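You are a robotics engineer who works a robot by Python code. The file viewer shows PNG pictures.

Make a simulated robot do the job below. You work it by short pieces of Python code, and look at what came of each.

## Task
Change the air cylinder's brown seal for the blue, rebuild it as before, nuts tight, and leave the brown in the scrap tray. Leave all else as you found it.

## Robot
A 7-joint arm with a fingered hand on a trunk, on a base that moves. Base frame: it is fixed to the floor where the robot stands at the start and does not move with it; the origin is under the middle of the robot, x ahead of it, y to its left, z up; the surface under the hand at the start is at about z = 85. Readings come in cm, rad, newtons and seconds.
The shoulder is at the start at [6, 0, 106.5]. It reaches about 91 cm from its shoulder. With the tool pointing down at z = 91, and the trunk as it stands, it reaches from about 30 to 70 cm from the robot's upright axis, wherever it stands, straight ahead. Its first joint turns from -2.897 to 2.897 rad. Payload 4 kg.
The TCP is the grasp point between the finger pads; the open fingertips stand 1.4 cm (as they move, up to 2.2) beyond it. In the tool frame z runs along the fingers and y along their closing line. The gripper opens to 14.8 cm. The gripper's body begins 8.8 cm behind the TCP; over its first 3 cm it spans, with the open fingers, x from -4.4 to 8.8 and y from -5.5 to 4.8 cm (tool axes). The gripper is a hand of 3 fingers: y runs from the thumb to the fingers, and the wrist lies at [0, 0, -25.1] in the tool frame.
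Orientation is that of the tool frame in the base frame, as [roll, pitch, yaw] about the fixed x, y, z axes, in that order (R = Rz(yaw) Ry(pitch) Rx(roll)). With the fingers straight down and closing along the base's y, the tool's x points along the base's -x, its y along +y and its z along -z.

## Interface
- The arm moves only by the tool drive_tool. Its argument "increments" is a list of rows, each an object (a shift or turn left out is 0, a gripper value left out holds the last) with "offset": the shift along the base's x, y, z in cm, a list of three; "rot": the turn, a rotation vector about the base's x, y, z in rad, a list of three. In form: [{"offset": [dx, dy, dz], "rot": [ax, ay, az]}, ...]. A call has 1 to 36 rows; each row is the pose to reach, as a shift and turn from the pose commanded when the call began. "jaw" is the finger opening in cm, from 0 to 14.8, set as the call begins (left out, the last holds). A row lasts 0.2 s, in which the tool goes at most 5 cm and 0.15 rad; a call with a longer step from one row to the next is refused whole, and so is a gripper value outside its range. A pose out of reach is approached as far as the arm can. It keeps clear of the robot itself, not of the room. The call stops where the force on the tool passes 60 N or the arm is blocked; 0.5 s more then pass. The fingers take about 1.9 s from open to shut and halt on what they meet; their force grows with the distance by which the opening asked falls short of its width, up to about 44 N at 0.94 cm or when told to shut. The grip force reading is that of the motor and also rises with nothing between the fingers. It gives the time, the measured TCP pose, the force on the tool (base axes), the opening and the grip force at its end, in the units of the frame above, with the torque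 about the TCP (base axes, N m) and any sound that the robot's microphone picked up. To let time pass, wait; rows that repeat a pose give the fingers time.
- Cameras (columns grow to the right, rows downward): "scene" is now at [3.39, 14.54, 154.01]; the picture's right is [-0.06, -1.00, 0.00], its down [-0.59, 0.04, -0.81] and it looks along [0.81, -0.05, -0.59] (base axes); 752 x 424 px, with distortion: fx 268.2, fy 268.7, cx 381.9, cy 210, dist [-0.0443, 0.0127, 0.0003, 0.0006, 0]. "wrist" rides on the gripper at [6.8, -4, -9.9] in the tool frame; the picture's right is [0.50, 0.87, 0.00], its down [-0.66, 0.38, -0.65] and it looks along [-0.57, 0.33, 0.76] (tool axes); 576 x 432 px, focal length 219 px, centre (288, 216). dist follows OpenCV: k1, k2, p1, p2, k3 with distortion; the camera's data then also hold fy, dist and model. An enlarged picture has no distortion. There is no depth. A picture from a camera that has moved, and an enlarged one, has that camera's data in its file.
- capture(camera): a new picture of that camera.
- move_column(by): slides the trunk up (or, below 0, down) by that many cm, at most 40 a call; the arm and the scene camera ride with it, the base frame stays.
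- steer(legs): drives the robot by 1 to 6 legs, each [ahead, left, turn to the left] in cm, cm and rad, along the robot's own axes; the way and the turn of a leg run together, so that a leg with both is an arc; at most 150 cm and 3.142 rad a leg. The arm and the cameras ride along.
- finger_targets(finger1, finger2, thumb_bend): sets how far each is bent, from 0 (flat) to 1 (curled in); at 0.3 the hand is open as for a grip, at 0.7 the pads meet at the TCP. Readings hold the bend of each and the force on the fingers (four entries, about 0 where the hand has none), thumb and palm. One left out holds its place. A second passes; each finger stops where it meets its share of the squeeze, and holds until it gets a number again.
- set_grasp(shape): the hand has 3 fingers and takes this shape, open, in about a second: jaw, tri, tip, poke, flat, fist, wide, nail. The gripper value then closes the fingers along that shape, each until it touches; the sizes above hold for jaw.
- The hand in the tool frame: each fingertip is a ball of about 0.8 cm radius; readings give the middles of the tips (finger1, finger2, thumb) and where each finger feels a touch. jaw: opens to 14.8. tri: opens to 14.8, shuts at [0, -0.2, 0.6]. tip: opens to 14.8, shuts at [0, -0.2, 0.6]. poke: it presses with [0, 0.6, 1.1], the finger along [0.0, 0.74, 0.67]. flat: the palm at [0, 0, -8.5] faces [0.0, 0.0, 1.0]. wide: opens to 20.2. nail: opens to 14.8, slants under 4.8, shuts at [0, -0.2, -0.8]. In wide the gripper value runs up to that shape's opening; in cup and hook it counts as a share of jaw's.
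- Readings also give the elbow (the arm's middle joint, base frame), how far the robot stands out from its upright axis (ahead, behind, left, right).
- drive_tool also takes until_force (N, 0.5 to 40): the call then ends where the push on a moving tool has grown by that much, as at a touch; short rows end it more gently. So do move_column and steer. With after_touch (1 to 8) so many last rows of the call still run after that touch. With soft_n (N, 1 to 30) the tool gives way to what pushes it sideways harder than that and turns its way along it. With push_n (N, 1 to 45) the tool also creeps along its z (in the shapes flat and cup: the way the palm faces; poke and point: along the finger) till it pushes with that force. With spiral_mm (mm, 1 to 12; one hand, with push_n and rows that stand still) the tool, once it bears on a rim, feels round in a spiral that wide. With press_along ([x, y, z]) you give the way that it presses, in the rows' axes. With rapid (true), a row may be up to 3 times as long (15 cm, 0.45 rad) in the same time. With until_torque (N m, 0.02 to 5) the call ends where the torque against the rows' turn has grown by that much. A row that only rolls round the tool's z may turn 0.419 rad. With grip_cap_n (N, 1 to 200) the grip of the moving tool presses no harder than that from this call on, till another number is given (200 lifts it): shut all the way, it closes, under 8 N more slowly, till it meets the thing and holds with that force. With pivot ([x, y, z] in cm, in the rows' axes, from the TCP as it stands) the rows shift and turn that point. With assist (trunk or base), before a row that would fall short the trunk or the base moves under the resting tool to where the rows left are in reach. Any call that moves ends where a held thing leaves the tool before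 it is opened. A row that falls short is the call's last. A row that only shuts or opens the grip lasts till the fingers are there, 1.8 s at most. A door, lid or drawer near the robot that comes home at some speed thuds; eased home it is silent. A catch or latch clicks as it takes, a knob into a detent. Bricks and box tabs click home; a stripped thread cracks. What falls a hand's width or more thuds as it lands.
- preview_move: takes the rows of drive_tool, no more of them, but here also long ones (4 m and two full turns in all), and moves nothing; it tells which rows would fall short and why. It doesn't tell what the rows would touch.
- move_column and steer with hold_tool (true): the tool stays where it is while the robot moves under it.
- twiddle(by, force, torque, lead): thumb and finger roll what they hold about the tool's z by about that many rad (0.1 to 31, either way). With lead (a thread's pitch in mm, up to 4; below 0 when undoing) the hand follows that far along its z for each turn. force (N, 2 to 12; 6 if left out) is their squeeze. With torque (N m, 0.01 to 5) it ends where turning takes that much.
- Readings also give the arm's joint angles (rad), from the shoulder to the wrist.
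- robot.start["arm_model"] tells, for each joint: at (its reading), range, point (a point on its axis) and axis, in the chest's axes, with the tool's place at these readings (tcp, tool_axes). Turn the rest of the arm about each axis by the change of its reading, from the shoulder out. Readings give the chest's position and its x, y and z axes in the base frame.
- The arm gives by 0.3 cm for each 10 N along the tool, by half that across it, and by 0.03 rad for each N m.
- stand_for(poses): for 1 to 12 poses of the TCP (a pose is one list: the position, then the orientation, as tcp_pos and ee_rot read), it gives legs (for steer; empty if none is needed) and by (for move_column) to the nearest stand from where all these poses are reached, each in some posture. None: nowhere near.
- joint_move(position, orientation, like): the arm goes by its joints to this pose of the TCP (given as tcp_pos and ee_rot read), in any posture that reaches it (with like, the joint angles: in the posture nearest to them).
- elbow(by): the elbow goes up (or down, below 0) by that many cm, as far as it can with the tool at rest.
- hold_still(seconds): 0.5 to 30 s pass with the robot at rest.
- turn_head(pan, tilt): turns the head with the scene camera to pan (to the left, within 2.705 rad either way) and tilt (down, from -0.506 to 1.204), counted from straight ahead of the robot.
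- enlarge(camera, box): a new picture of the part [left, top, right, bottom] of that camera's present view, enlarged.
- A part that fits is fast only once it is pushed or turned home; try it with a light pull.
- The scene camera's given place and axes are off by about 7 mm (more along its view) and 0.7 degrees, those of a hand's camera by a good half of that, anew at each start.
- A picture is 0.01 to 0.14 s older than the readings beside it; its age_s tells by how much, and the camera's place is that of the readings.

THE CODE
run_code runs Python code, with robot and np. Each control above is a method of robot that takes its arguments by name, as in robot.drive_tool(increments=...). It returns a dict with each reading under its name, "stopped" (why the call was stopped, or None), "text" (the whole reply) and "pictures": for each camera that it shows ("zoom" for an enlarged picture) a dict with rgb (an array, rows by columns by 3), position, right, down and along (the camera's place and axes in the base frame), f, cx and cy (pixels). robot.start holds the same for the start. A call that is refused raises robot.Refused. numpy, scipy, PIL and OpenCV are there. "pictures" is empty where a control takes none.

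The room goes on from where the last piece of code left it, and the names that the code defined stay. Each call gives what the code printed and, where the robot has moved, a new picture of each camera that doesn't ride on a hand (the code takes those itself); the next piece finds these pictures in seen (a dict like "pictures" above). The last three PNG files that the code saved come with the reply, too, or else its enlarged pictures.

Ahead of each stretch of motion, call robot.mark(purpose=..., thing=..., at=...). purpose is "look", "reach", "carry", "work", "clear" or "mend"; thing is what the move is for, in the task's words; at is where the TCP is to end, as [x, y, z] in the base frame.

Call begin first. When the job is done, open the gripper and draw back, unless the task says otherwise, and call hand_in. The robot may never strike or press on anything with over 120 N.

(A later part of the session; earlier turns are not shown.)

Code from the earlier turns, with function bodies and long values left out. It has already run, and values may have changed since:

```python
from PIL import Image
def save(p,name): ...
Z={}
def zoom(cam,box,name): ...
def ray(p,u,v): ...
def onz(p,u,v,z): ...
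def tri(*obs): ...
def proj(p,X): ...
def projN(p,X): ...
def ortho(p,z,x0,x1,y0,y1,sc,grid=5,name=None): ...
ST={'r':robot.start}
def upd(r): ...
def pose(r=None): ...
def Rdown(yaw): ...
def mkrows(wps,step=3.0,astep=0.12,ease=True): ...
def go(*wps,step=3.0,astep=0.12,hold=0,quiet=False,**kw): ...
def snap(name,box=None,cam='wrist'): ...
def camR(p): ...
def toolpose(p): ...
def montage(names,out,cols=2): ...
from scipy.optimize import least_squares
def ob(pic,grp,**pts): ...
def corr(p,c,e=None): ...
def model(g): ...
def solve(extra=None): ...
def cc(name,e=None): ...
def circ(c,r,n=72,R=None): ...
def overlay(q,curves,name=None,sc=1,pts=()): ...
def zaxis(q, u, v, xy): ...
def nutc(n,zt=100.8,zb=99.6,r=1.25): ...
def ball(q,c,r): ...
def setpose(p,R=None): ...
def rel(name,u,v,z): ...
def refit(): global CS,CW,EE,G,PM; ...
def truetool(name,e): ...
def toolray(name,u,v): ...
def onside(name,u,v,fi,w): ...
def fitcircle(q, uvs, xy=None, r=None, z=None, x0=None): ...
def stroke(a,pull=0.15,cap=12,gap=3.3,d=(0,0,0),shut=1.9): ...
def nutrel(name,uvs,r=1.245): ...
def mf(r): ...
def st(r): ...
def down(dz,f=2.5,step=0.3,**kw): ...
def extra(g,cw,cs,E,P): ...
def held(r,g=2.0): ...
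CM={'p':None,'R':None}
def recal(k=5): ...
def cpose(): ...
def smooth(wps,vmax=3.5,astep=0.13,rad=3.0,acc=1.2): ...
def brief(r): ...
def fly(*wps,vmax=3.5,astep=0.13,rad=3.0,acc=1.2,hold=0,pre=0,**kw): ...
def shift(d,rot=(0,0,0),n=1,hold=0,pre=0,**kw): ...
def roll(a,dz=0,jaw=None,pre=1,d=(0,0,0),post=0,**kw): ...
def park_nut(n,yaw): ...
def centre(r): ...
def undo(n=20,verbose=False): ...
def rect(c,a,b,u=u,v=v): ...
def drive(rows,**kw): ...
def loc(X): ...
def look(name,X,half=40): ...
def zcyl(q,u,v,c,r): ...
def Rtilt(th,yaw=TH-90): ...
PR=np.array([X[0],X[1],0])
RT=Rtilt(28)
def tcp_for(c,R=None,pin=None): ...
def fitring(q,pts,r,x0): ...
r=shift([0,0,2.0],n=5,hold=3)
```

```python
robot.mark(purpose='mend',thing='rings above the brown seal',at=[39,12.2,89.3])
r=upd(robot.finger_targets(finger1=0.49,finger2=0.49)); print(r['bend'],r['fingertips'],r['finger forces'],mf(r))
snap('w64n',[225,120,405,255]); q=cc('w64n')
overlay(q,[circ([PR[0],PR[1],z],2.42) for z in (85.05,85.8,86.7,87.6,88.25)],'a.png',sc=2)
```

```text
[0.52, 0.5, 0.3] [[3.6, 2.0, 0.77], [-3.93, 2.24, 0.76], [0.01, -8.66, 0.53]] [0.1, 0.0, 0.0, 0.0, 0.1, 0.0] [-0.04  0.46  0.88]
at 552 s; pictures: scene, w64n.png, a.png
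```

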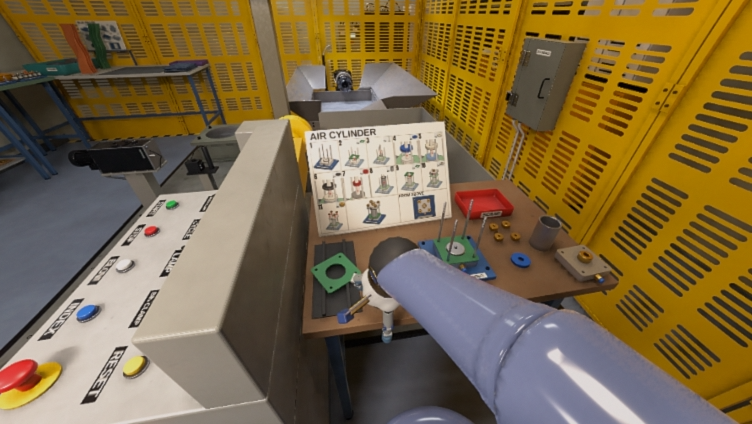

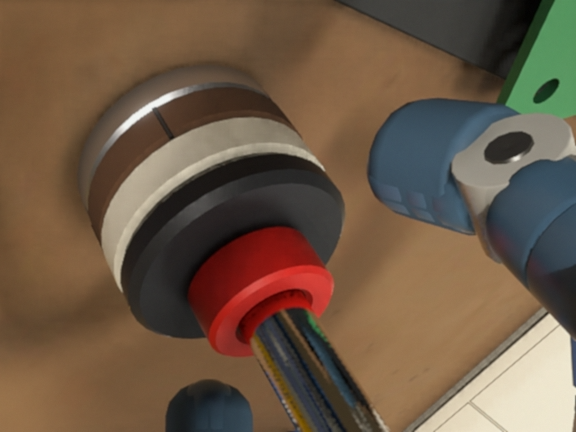

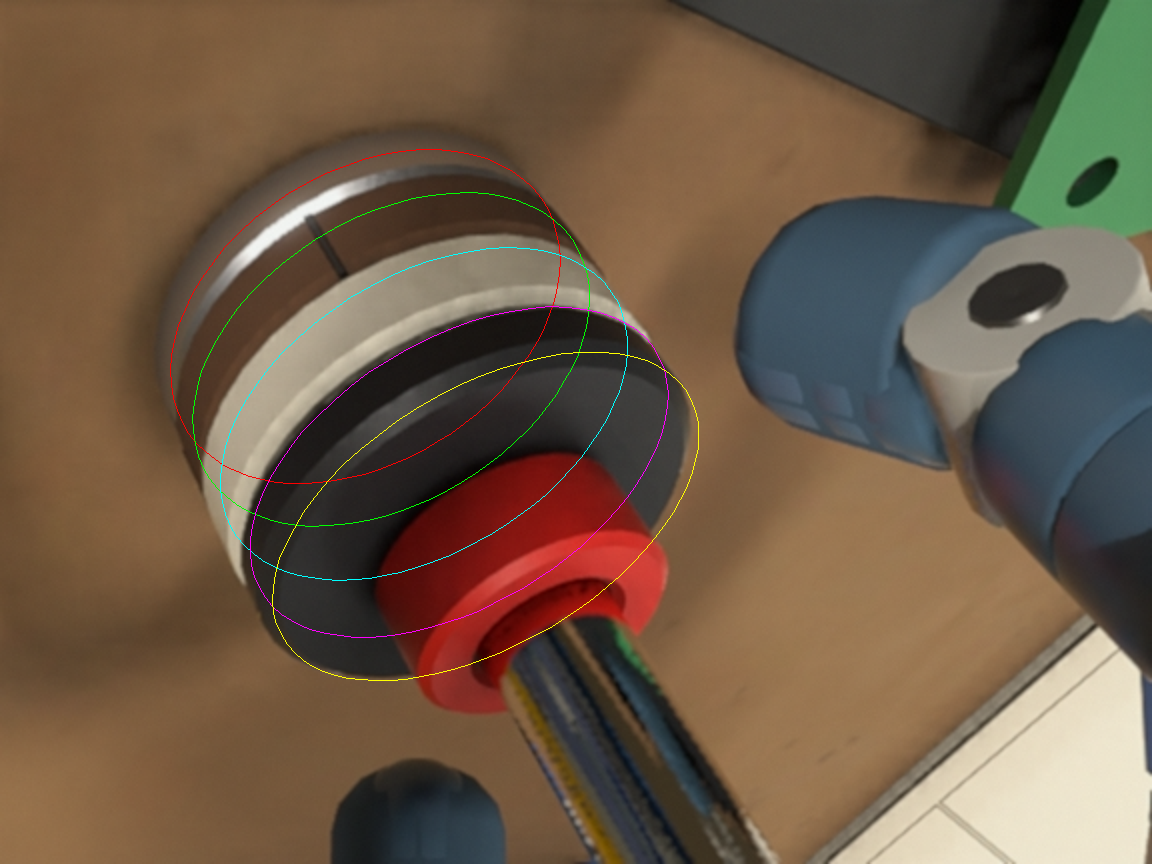

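```python
recal(4)
q=cc('w64n')
print(fitring(q,[(80,170),(105,120),(160,77),(210,63),(250,73)],2.42,[40.7,12.3,85.1]), fitring(q,[(122,290),(140,240),(200,187),(270,167),(330,180),(344,210),(160,333)],2.42,[40.7,12.3,88.2]))
PIN=np.array([0,1.7,0.8]); PR=np.array([40.66,12.35,0])
r=fly((tcp_for(PR+[0,0,87.55]),RT),vmax=1.0,grip_cap_n=27,hold=1)
r=upd(robot.finger_targets(finger1=0.64,finger2=0.64)); print(r['bend'],r['fingertips'],r['finger forces'],r.get('touch'),mf(r),r['finger_force'])
r=upd(robot.hold_still(seconds=1.0)); print(r['bend'],r['fingertips'],r['finger forces'],r.get('touch'),mf(r),r['finger_force'])
snap('w65n',[225,120,405,255])
```

```text
recal [-0.168  0.053 -0.123] [ 0.002  0.002 -0.001]
(array([40.307, 12.581, 85.34 ]), array([ 0.012, -0.021, -0.004,  0.032, -0.019])) (array([40.211, 12.477, 88.304]), array([-0.016,  0.022,  0.046, -0.059, -0.023,  0.04 , -0.013]))
t 553.2 pos [38.86, 12.03, 87.63] cmd [38.8  12.14 87.46] rot [2.655, -0.003, 1.682] F [-0.5, -0.1, -0.4] None gap 10.05 [0.0, 0.0, 0.0, 0.0, 0.1, 0.1] stop 
[0.56, 0.56, 0.3] [[2.92, 1.38, 0.87], [-2.92, 1.51, 0.94], [-0.02, -8.62, 0.51]] [7.1, 7.2, 0.0, 0.0, 0.0, 0.0] [[2.33, 1.3, 0.8], [-2.45, 1.26, 0.79], None] [1.36 0.02 1.49] 6.8
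[0.56, 0.56, 0.3] [[2.95, 1.55, 0.91], [-2.92, 1.51, 0.94], [-0.02, -8.62, 0.51]] [7.2, 7.0, 0.1, 0.0, 0.0, 0.0] [[2.24, 1.32, 0.76], [-2.39, 1.39, 0.73], None] [2.22 0.46 3.81] 7.4
at 555 s; pictures: scene, w65n.png
```

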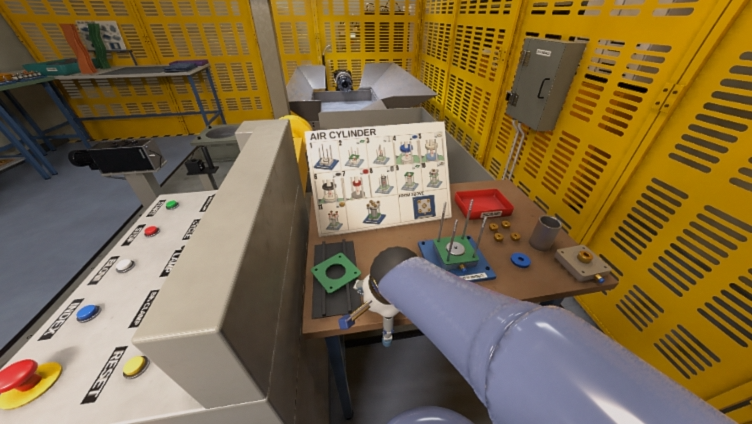

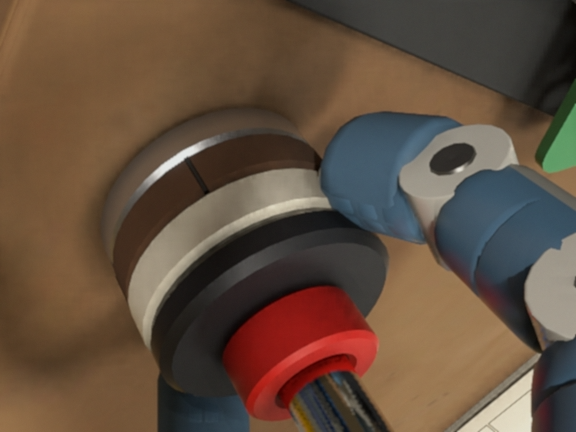

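```python
q=cc('w65n'); pt,Rt_=toolpose(Z['w65n'])
print(fitring(q,[(103,215),(125,170),(180,125),(235,108),(280,117)],2.42,[40.7,12.3,85.1]), fitring(q,[(157,350),(175,305),(235,250),(305,228),(365,238),(387,270),(195,392)],2.42,[40.7,12.3,88.2]))
print(fitring(q,[(130,295),(160,235),(220,188),(275,170),(315,171)],2.42,[40.7,12.3,86.8]))
print('tips',pt+Rt_.apply(np.array(r['fingertips'])[:2]),'touch',pt+Rt_.apply(np.array(r['touch'][:2])))
overlay(q,[circ([40.1,12.45,z],2.42) for z in (85.05,85.8,86.7,87.6,88.25)]+[ball(q,t,0.8) for t in pt+Rt_.apply(np.array(r['fingertips'])[:2])],'a.png',sc=2)
```

```text
(array([40.477, 12.079, 84.807]), array([ 0.006, -0.01 , -0.002,  0.013, -0.007])) (array([40.032, 12.232, 88.343]), array([-0.087,  0.022,  0.141, -0.039, -0.161,  0.104, -0.006]))
(array([40.201, 12.215, 86.884]), array([ 0.006, -0.018,  0.016,  0.001, -0.006]))
tips [[40.408 15.079 87.642]
 [41.021  9.241 87.58 ]] touch [[40.213 14.344 87.665]
 [40.761  9.746 87.711]]
at 555 s; pictures: a.png
```

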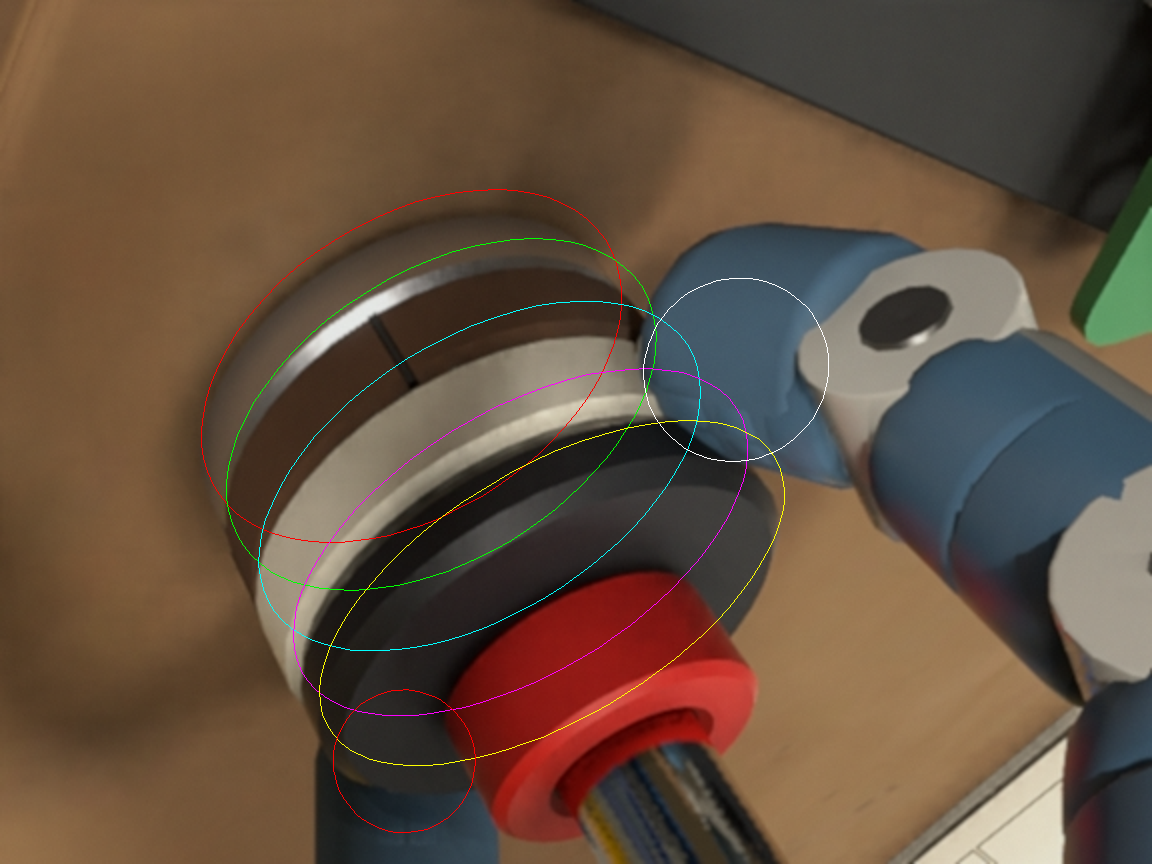

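```python
robot.mark(purpose='carry',thing='rings above the brown seal',at=[38.7,3.2,86])
rows=[{'offset':[0.12,0.015,z]} for z in (0.15,0.4,0.8,1.2)]; rows+=[rows[-1]]*3
r=drive(rows); brief(r); print(r['bend'],r['fingertips'],r.get('touch'))
snap('w66n',[225,120,405,255]); montage(['w65n','w66n'],'a.png')
```

```text
t 556.8 pos [39.09, 12.24, 88.69] cmd [38.92 12.15 88.66] rot [2.656, -0.003, 1.68] F [0.4, 0.9, -3.3] [ 0.14 -0.4  -3.31] gap 8.65 [5.5, 5.4, 0.1, 0.1, 0.0, 0.1] stop 
[0.58, 0.58, 0.3] [[2.76, 1.2, 0.88], [-2.65, 1.22, 0.96], [-0.02, -8.62, 0.51]] [[2.23, 1.17, 0.79], [-2.28, 0.97, 0.85], None]
at 557 s; pictures: scene, w66n.png, a.png
```

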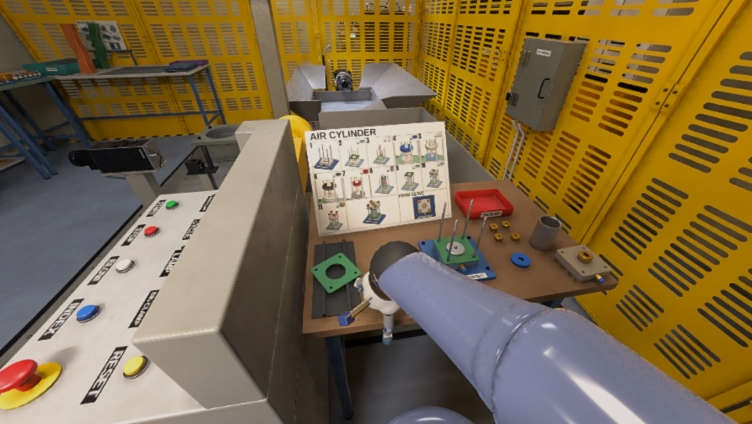

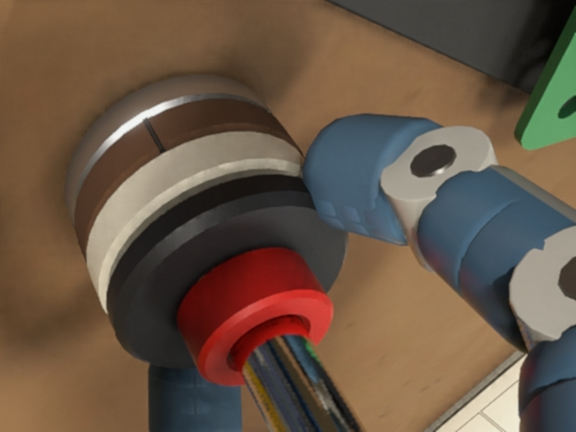

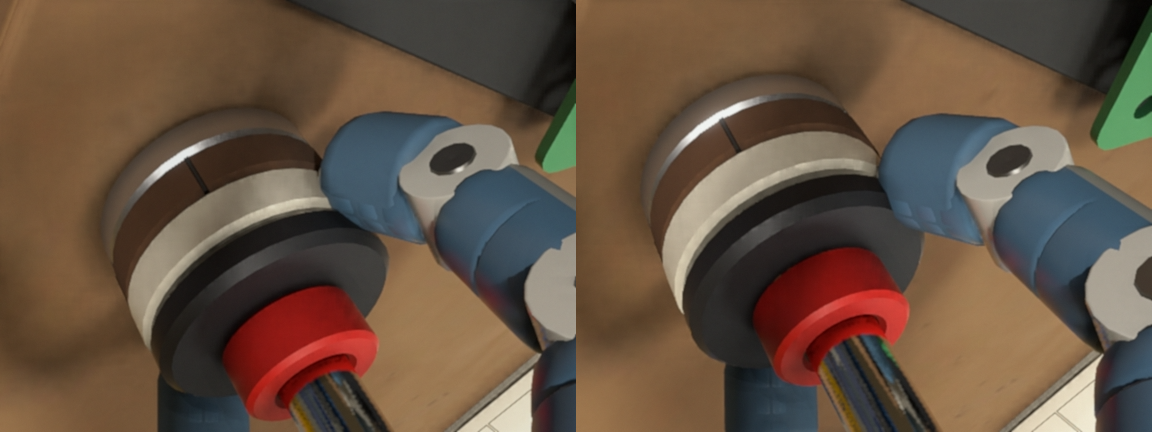

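```python
q=cc('w66n'); pt,Rt_=toolpose(Z['w66n'])
print(fitring(q,[(68,195),(90,140),(140,92),(195,73),(245,83)],2.42,[40.7,12.3,85.1]))
print('tips',pt+Rt_.apply(np.array(r['fingertips'])[:2]),'touch',pt+Rt_.apply(np.array(r['touch'][:2])),r['torque'])
snap('w66z',[235,135,345,245]); snap('w66t',[310,230,500,400]); snap('w66')
```

```text
(array([39.642, 12.209, 85.027]), array([ 0.024, -0.054,  0.018,  0.038, -0.029]))
tips [[40.012 14.828 88.228]
 [40.658  9.457 88.163]] touch [[40.002 14.294 88.294]
 [40.347  9.795 88.144]] [0.0, -0.01, 0.03]
at 557 s; pictures: w66z.png, w66t.png, w66.png
```

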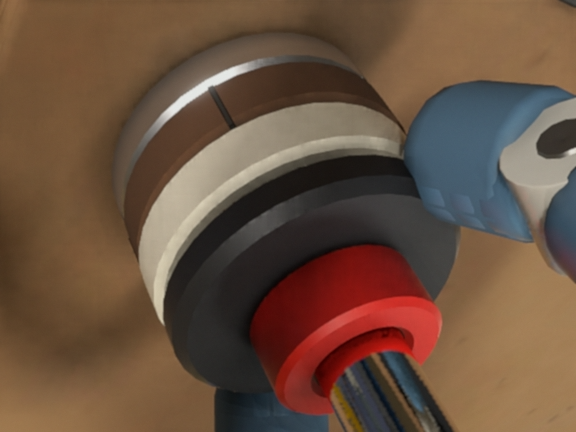

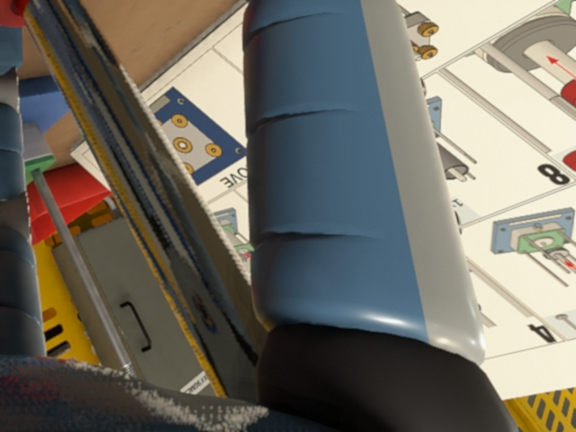

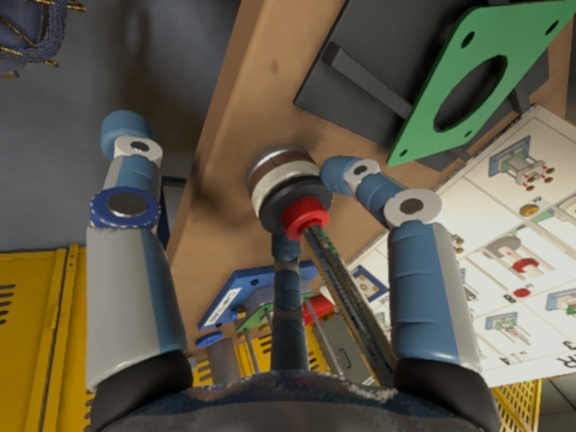

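```python
def rodlines(q,c,r,z0,z1):
    d=np.asarray(c[:2])-q['position'][:2]; d/=np.linalg.norm(d); n=np.array([-d[1],d[0]])
    return [np.array([[*(np.asarray(c[:2])+s*r*n),z] for z in np.linspace(z0,z1,20)]) for s in (1,-1)]
c=[39.66,12.2]
ims=[]
for n in ['w66z','w66t']:
    q=cc(n); ims.append(overlay(q,[circ([c[0],c[1],z],2.42) for z in (85.05,85.8,86.7,87.6,88.4)]+[circ([c[0],c[1],89.7],1.3)]+rodlines(q,c,0.7,89.5,99),sc=2))
montage(ims,'a.png',cols=1)
```

```text
at 557 s; pictures: a.png
```

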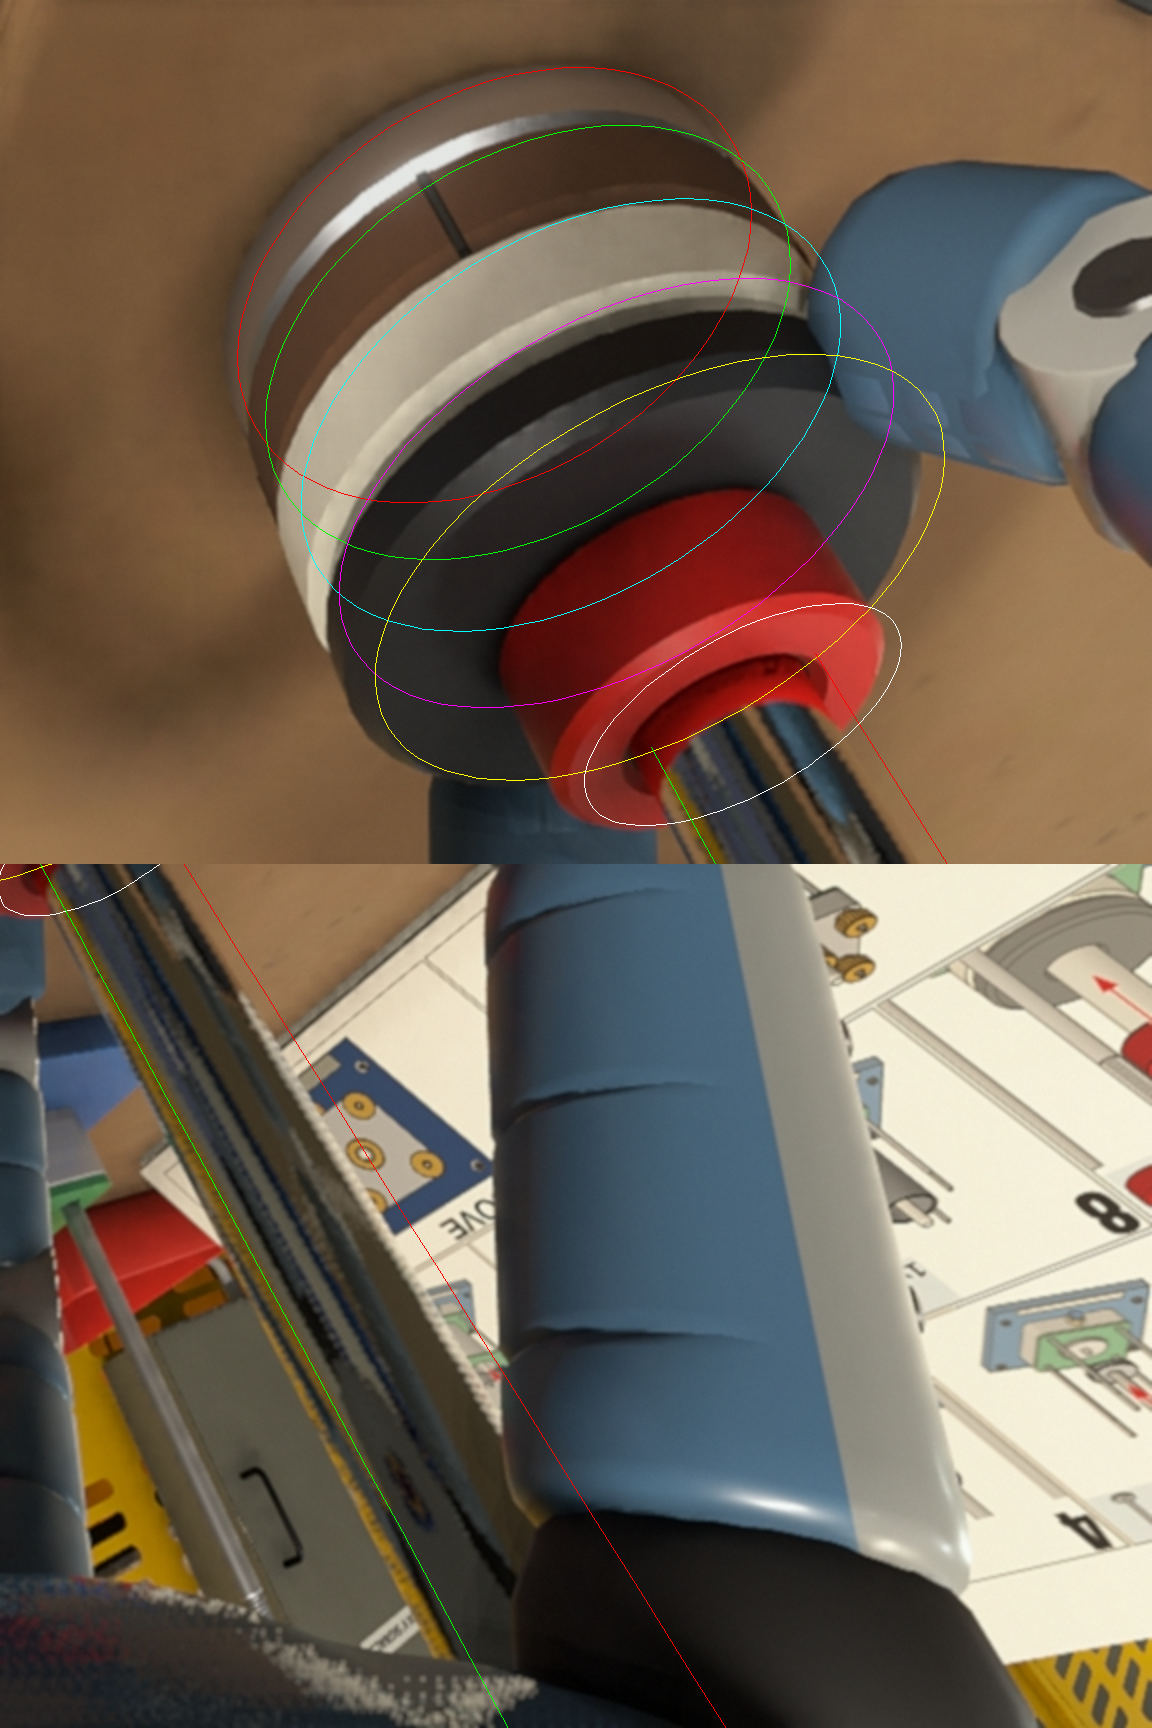

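```python
def fit3d(q,pts,r,x0):
    rays=[ray(q,*uv) for uv in pts]
    def f(x):
        n=np.array([x[3],x[4],1.0]);n/=np.linalg.norm(n);c=x[:3]
        return [np.linalg.norm(o+d*((c-o)@n)/(d@n)-c)-r for o,d in rays]
    s=least_squares(f,np.r_[x0,0,0]); return s.x[:3],np.degrees(s.x[3:]),np.round(s.fun,2)
p=snap('w66y',[245,160,340,245]); im=Image.fromarray(p['rgb']); 
g=np.clip((p['rgb'].astype(float)/255)**0.55*255,0,255).astype(np.uint8); Image.fromarray(g).resize((1152,864),Image.BICUBIC).save('a.png')
```

```text
at 557 s; pictures: w66y.png, a.png
```

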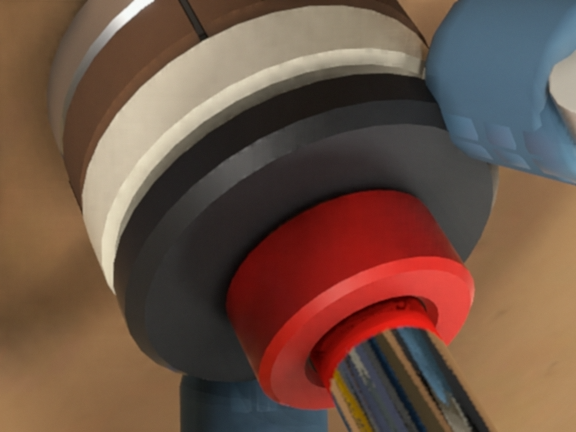

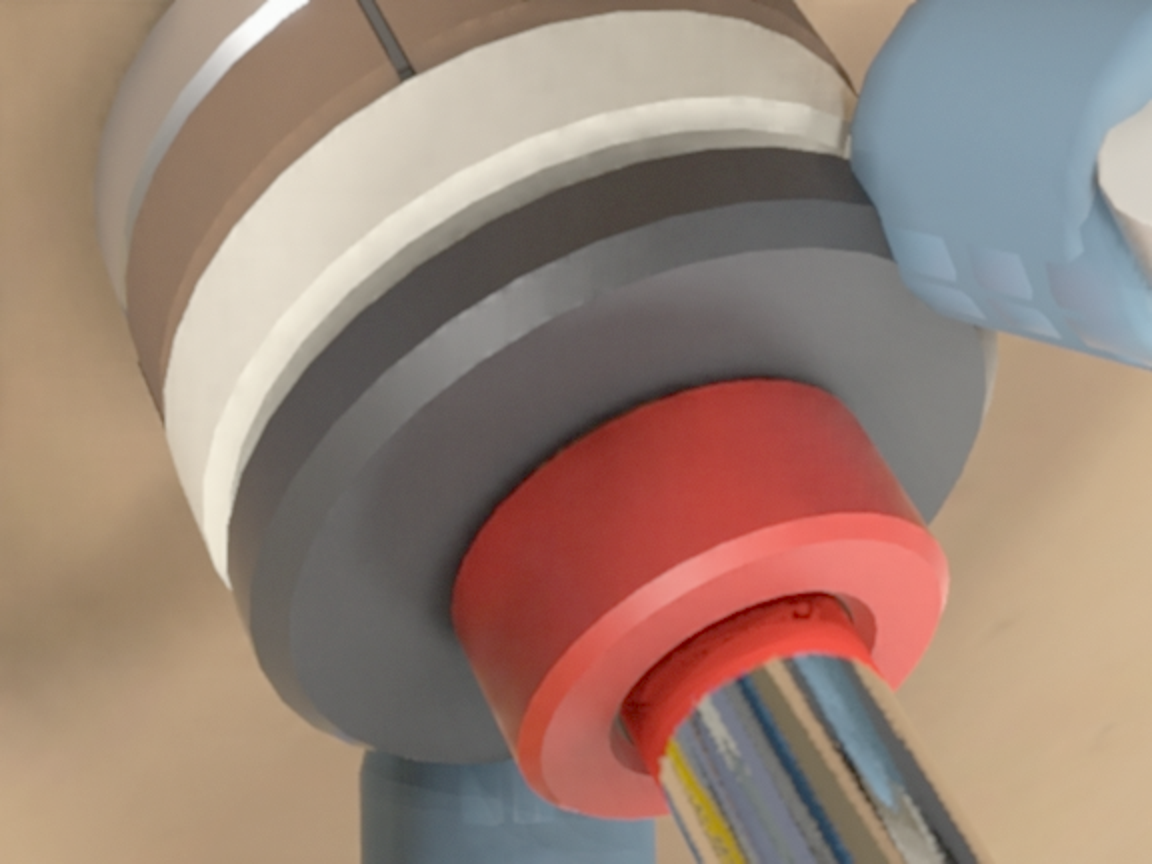

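```python
q=cc('w66y')
pts=np.array([(290,620),(320,530),(400,428),(500,348),(600,298),(700,262),(800,248),(885,258),(310,705),(370,748),(450,763),(985,400),(960,470),(930,522)])/2
for rr in (2.2,2.27): print('black',fit3d(q,pts,rr,[39.5,12.2,88.4]))
pts=np.array([(520,760),(545,700),(620,612),(720,548),(800,522),(880,514),(935,540),(948,585),(545,800)])/2
print('red',fit3d(q,pts,1.3,[39.5,12.2,89.5]))
pts=np.array([(205,500),(235,400),(330,275),(450,180),(600,113),(740,96),(835,112)])/2
print('white',fit3d(q,pts,2.42,[39.5,12.2,87.5]))
```

```text
black (array([39.266, 12.228, 88.67 ]), array([-1.328,  0.151]), array([-0.01, -0.  ,  0.  ,  0.01, -0.01,  0.  ,  0.  , -0.  ,  0.01,  0.  , -0.01,  0.  , -0.01,  0.01]))
black (array([39.566, 12.039, 88.459]), array([-1.328,  0.151]), array([-0.01, -0.  ,  0.  ,  0.01, -0.01,  0.  ,  0.  , -0.  ,  0.01,  0.  , -0.01,  0.01, -0.01,  0.01]))
red (array([39.214, 12.317, 89.814]), array([-0.81 ,  1.454]), array([ 0.02, -0.02,  0.  ,  0.01, -0.01,  0.  , -0.  ,  0.  , -0.01]))
white (array([39.167, 12.295, 87.999]), array([-3.316,  3.846]), array([-0.  ,  0.01, -0.01,  0.  ,  0.01, -0.01,  0.  ]))
at 557 s; pictures: none, as the robot has not moved
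```

```python
snap('s66',[355,275,410,320],'scene')
r=upd(robot.hold_still(seconds=1.0)); print(r['bend'],r['fingertips'],r['finger forces'],r.get('touch'),mf(r),r['torque'])
snap('w67z',[235,135,345,245]); montage(['w66z','w67z'],'a.png')
```

```text
[0.58, 0.58, 0.3] [[2.76, 1.2, 0.88], [-2.65, 1.22, 0.96], [-0.02, -8.62, 0.51]] [5.5, 5.4, 0.0, 0.2, 0.0, 0.0] [[2.23, 1.12, 0.78], [-2.25, 1.01, 0.76], None] [-0.12 -0.41 -3.24] [0.01, 0.02, 0.0]
at 558 s; pictures: scene, s66.png, w67z.png, a.png
```

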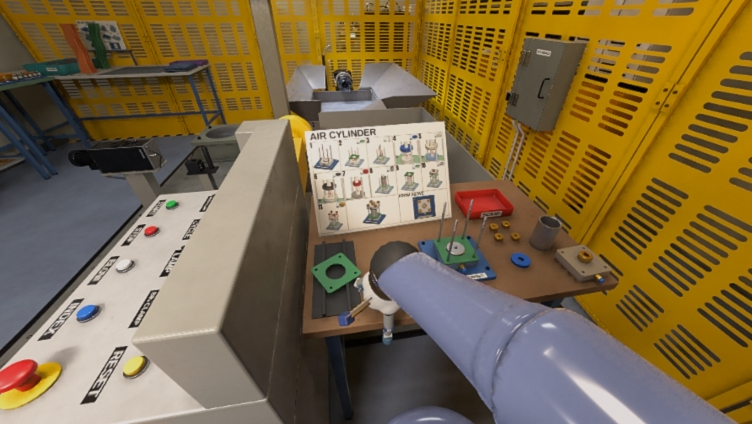

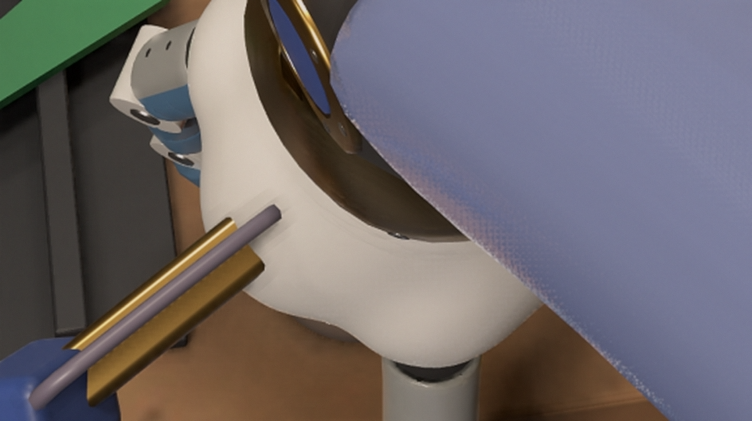

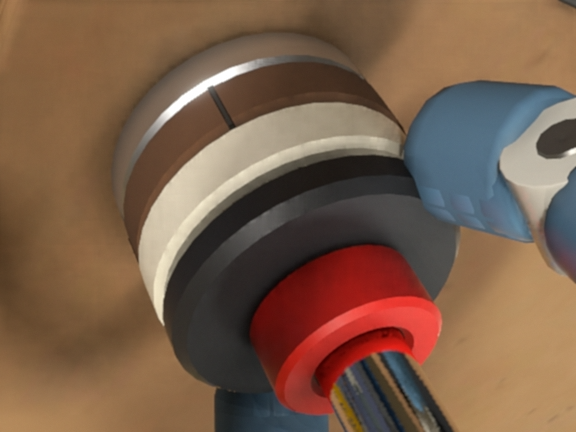

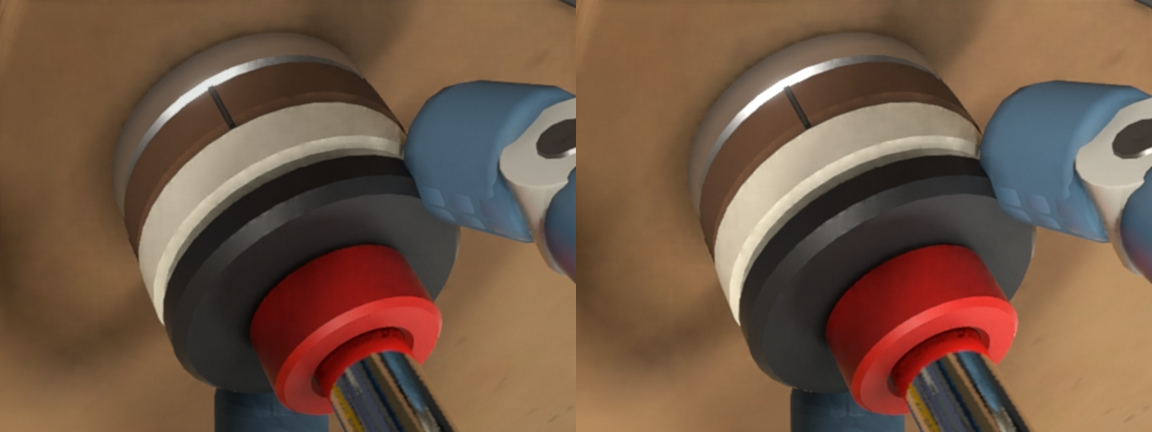

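```python
robot.mark(purpose='mend',thing='red collar',at=[38.3,12.1,89.3])
r=shift([0,0,-0.35],n=2,hold=2)
r=upd(robot.finger_targets(finger1=0.52,finger2=0.52)); print(r['bend'],r['fingertips'],r['finger forces'],mf(r))
snap('w68z',[235,135,345,245]); p=snap('w68y',[245,160,340,245]); Image.fromarray(np.clip((p['rgb'].astype(float)/255)**0.55*255,0,255).astype(np.uint8)).resize((1152,864),Image.BICUBIC).save('a.png')
```

```text
t 558.7 pos [39.0, 12.2, 88.41] cmd [38.92 12.15 88.31] rot [2.654, -0.003, 1.681] F [0.1, 0.5, -1.0] [ 0.11  0.04 -0.58] gap 8.68 [6.0, 5.8, 0.0, 0.0, 0.0, 0.0] stop 
[0.52, 0.52, 0.31] [[3.55, 2.02, 0.57], [-3.55, 2.08, 0.63], [0.02, -8.48, 0.56]] [0.0, 0.0, 0.0, 0.1, 0.0, 0.1] [-0.19 -0.06  0.19]
at 560 s; pictures: scene, w68z.png, w68y.png, a.png
```

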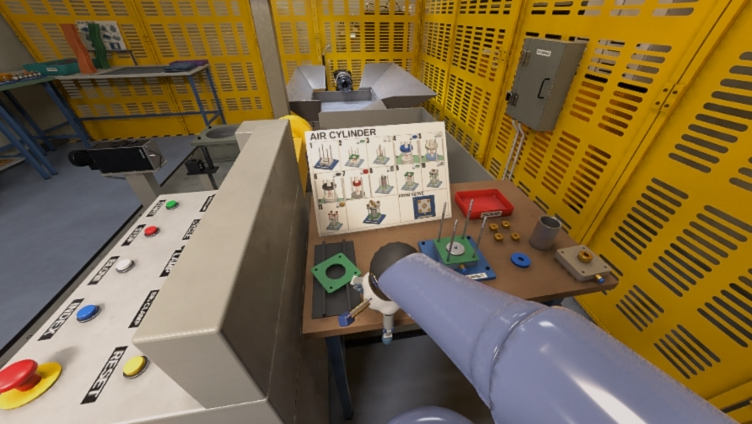

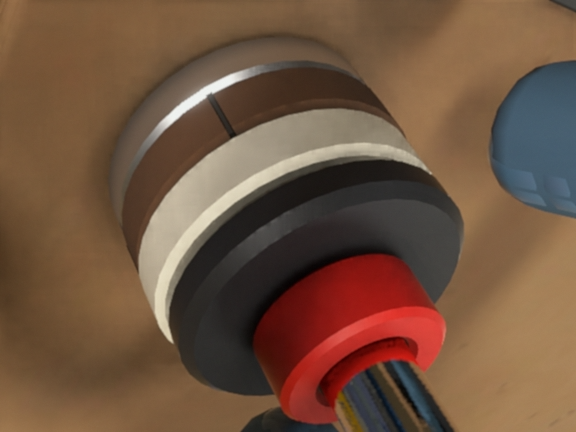

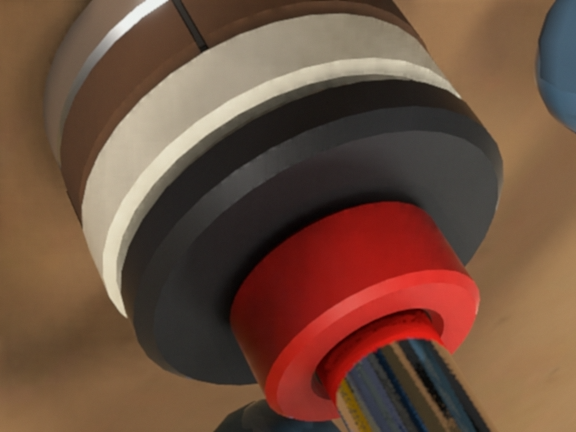

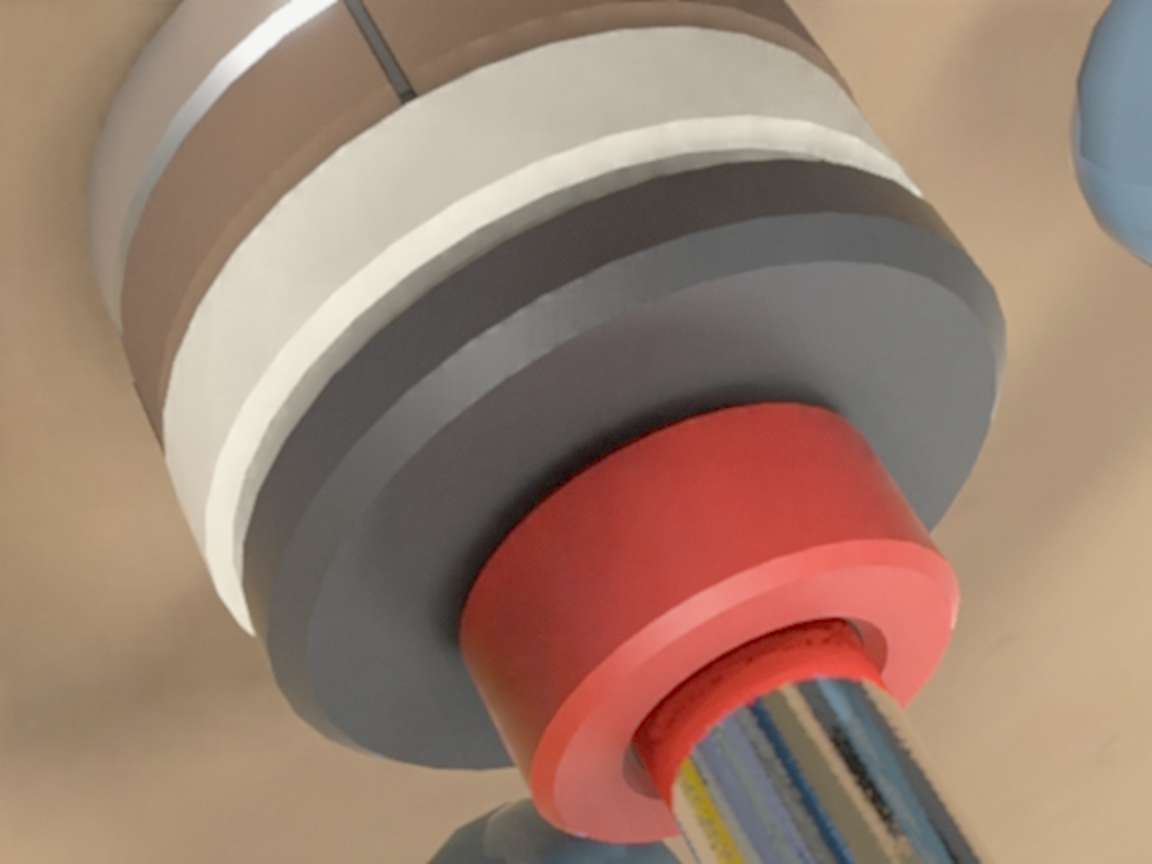

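```python
snap('s69a',[312,165,372,202],'scene'); snap('s69b',[314,198,374,236],'scene'); snap('s69c',[360,130,450,185],'scene')
```

```text
at 560 s; pictures: s69a.png, s69b.png, s69c.png
```

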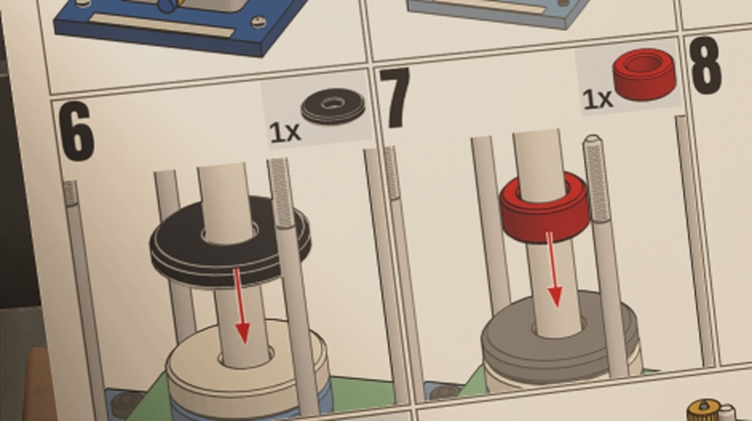

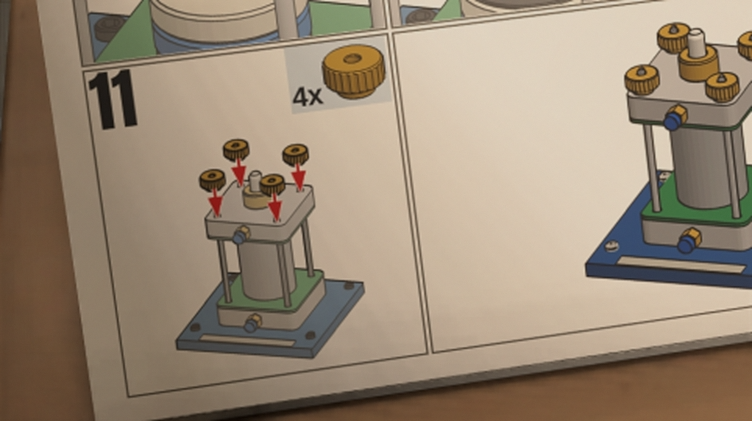

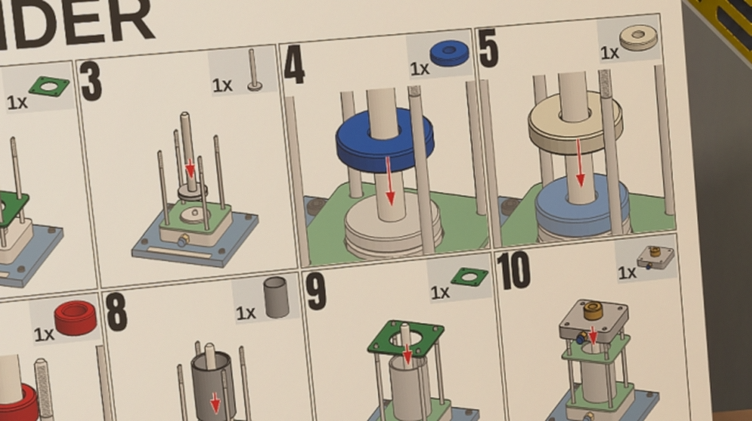

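```python
q=cc('w68y'); pt,Rt_=toolpose(Z['w68y']); print('tool',pt,CM['p'])
pts=np.array([(308,650),(335,550),(410,450),(500,372),(620,308),(740,270),(850,262),(950,290),(995,370),(975,460),(930,533),(330,725),(400,760),(470,769)])/2
for z in (88.25,88.35,88.45): print('black',fitcircle(q,pts,z=z,x0=[39.5,12.2,2.2]))
pts=np.array([(532,785),(555,725),(630,640),(730,575),(810,548),(890,540),(945,565),(958,610),(560,825)])/2
for z in (89.4,89.5,89.6): print('red',fitcircle(q,pts,z=z,x0=[39.5,12.2,1.3]))
pts=np.array([(460,640),(490,555),(570,480),(680,422),(780,402),(840,416)])/2
print('red bottom',fitcircle(q,pts,r=1.3,x0=[39.5,12.2,88.5]))
q2=cc('w68z'); print('flange',fitcircle(q2,[(109,175),(135,115),(195,62),(270,36),(320,42)],z=85.1,r=2.42,x0=[39.5,12.2]))
```

```text
tool [38.942 12.074 88.314] [38.915 12.154 88.308]
black ((array([39.912, 12.084]), np.float64(2.315769549964412), 88.25), array([-0.022, -0.008,  0.009,  0.035,  0.009, -0.01 , -0.027, -0.007, -0.   ,  0.003,  0.018,  0.017, -0.012, -0.005]))
black ((array([39.768, 12.173]), np.float64(2.2823188478960117), 88.35), array([-0.021, -0.008,  0.009,  0.034,  0.008, -0.01 , -0.026, -0.007, -0.   ,  0.003,  0.018,  0.017, -0.012, -0.005]))
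black ((array([39.624, 12.262]), np.float64(2.248868146794321), 88.45), array([-0.021, -0.007,  0.009,  0.034,  0.008, -0.01 , -0.026, -0.007, -0.   ,  0.003,  0.017,  0.017, -0.012, -0.005]))
red ((array([40.023, 12.004]), np.float64(1.3938858410733788), 89.4), array([ 0.01 , -0.03 , -0.004,  0.028,  0.003, -0.006, -0.017,  0.009,  0.007]))
red ((array([39.848, 12.113]), np.float64(1.3697406425635195), 89.5), array([ 0.01 , -0.029, -0.004,  0.027,  0.003, -0.006, -0.017,  0.009,  0.006]))
red ((array([39.673, 12.221]), np.float64(1.3455954505913525), 89.6), array([ 0.01 , -0.029, -0.004,  0.027,  0.003, -0.006, -0.017,  0.009,  0.006]))
red bottom ((array([39.272, 12.454]), 1.3, np.float64(88.84634685256171)), array([-0.005,  0.01 , -0.004, -0.005,  0.003,  0.   ]))
flange ((array([39.521, 12.34 ]), 2.42, 85.1), array([ 0.014, -0.011, -0.01 ,  0.015, -0.002]))
at 560 s; pictures: none, as the robot has not moved
```

```python
PR=np.array([39.62,12.27,0]); PINR=np.array([0,1.15,0.7])
robot.mark(purpose='reach',thing='red collar',at=[float(x) for x in tcp_for(PR+[0,0,89.4],pin=PINR)])
def fing(**kw):
    r=upd(robot.finger_targets(**kw)); print(r['bend'],r['fingertips'],r['finger forces'],r.get('touch'),mf(r)); return r
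def wait(s=0.6):
    r=upd(robot.hold_still(seconds=s)); print(r['bend'],r['fingertips'],r['finger forces'],r.get('touch'),mf(r)); return r
def tipsW(name,r=None):
    r=r or ST['r']; pt,Rt_=toolpose(Z[name]); return pt+Rt_.apply(np.array(r['fingertips']))
r=fly((tcp_for(PR+[0,0,89.4],pin=PINR),RT),vmax=0.7,hold=1,grip_cap_n=27)
r=fing(finger1=0.59,finger2=0.59)
snap('w70y',[245,160,365,250]); print(tipsW('w70y'))
q=cc('w70y'); overlay(q,[circ([PR[0],PR[1],z],1.34) for z in (88.5,89.6)]+[circ([PR[0],PR[1],88.39],2.27)]+[ball(q,t,0.8) for t in tipsW('w70y')[:2]],'a.png',sc=2)
```

```text
t 560.9 pos [38.41, 12.11, 89.57] cmd [38.28 12.12 89.48] rot [2.654, -0.003, 1.681] F [-0.3, 0.6, -0.2] None gap 9.64 [0.0, 0.0, 0.0, 0.1, 0.0, 0.0] stop 
[0.59, 0.59, 0.3] [[2.43, 1.5, 0.6], [-2.38, 1.55, 0.61], [0.05, -8.53, 0.54]] [0.1, 0.0, 0.0, 0.1, 0.1, 0.0] None [-0.16 -0.11 -0.35]
[[39.695 14.464 89.673]
 [40.27   9.688 89.679]
 [31.098 11.132 85.062]]
at 562 s; pictures: scene, w70y.png, a.png
```

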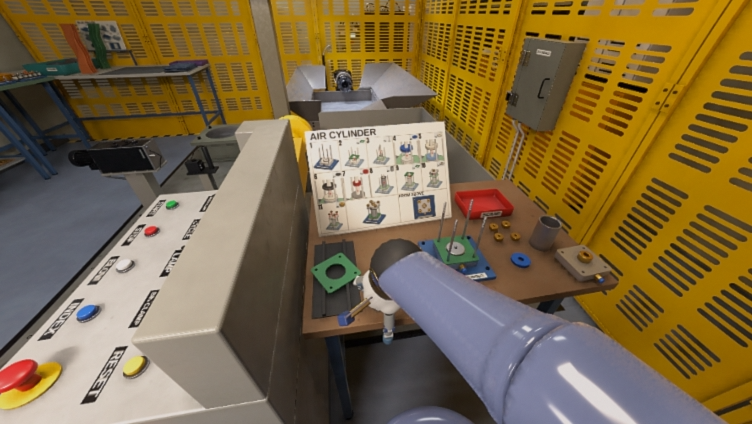

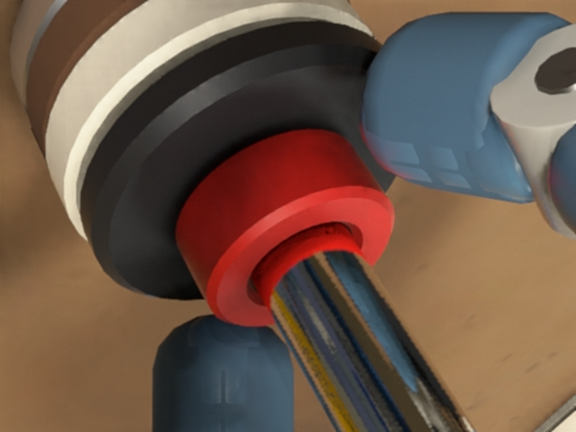

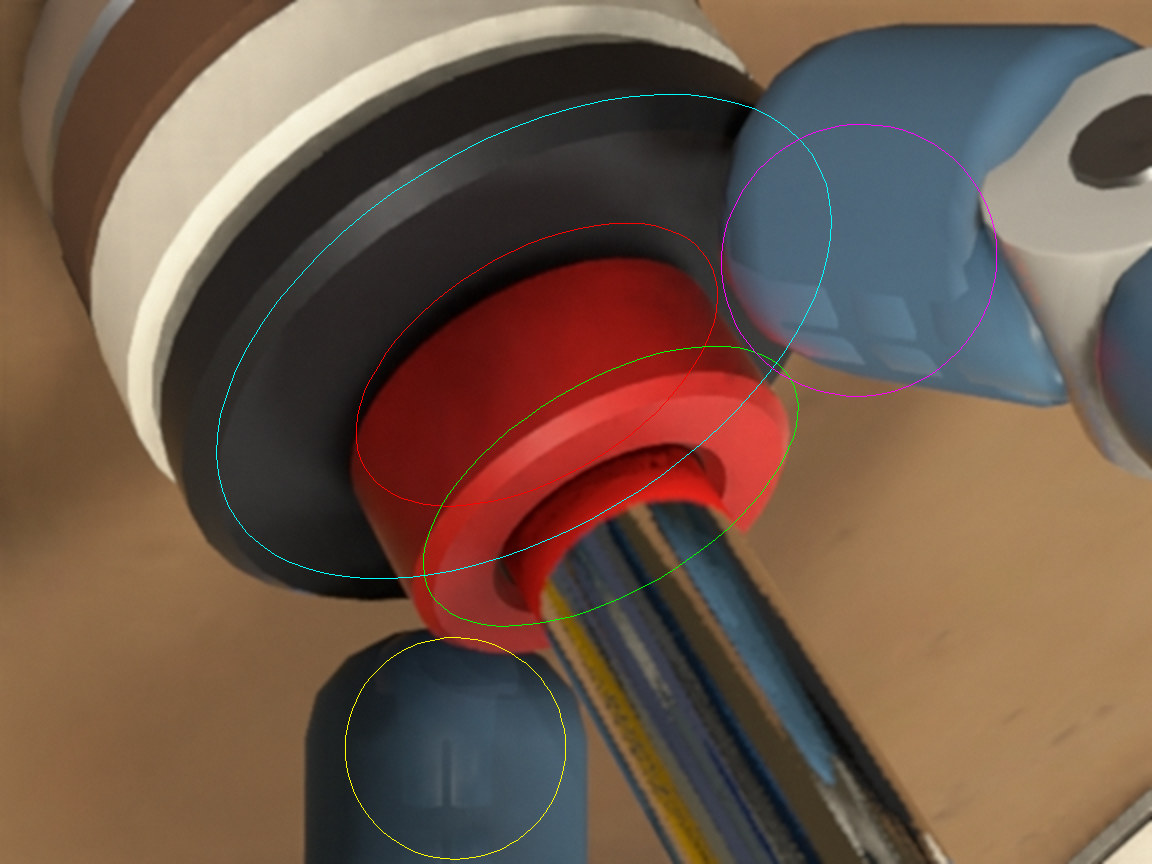

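```python
r=shift([-0.08,0,-0.18])
r=fing(finger1=0.70,finger2=0.70); r=wait(0.6)
snap('w71y',[245,160,365,250]); print(tipsW('w71y'))
```

```text
t 562.3 pos [38.28, 12.14, 89.35] cmd [38.2  12.12 89.3 ] rot [2.655, -0.001, 1.68] F [0.5, -0.7, 0.5] None gap 8.7 [0.0, 0.0, 0.1, 0.1, 0.0, 0.0] stop 
[0.6, 0.59, 0.31] [[2.04, 1.07, 1.18], [-2.11, 1.02, 1.23], [0.04, -8.5, 0.61]] [8.0, 7.6, 0.1, 0.1, 0.0, 0.1] [[2.25, 0.79, 1.98], [-2.4, 0.75, 1.92], None] [-0.74  0.07  6.44]
[0.6, 0.59, 0.31] [[2.04, 1.07, 1.18], [-2.11, 1.02, 1.23], [0.04, -8.5, 0.61]] [7.9, 7.5, 0.0, 0.1, 0.1, 0.0] [[2.32, 0.76, 1.97], [-2.4, 0.87, 1.97], None] [-1.15 -0.2  11.38]
[[39.559 14.241 89.25 ]
 [39.989 10.114 89.165]
 [31.129 11.326 85.208]]
at 564 s; pictures: scene, w71y.png
```

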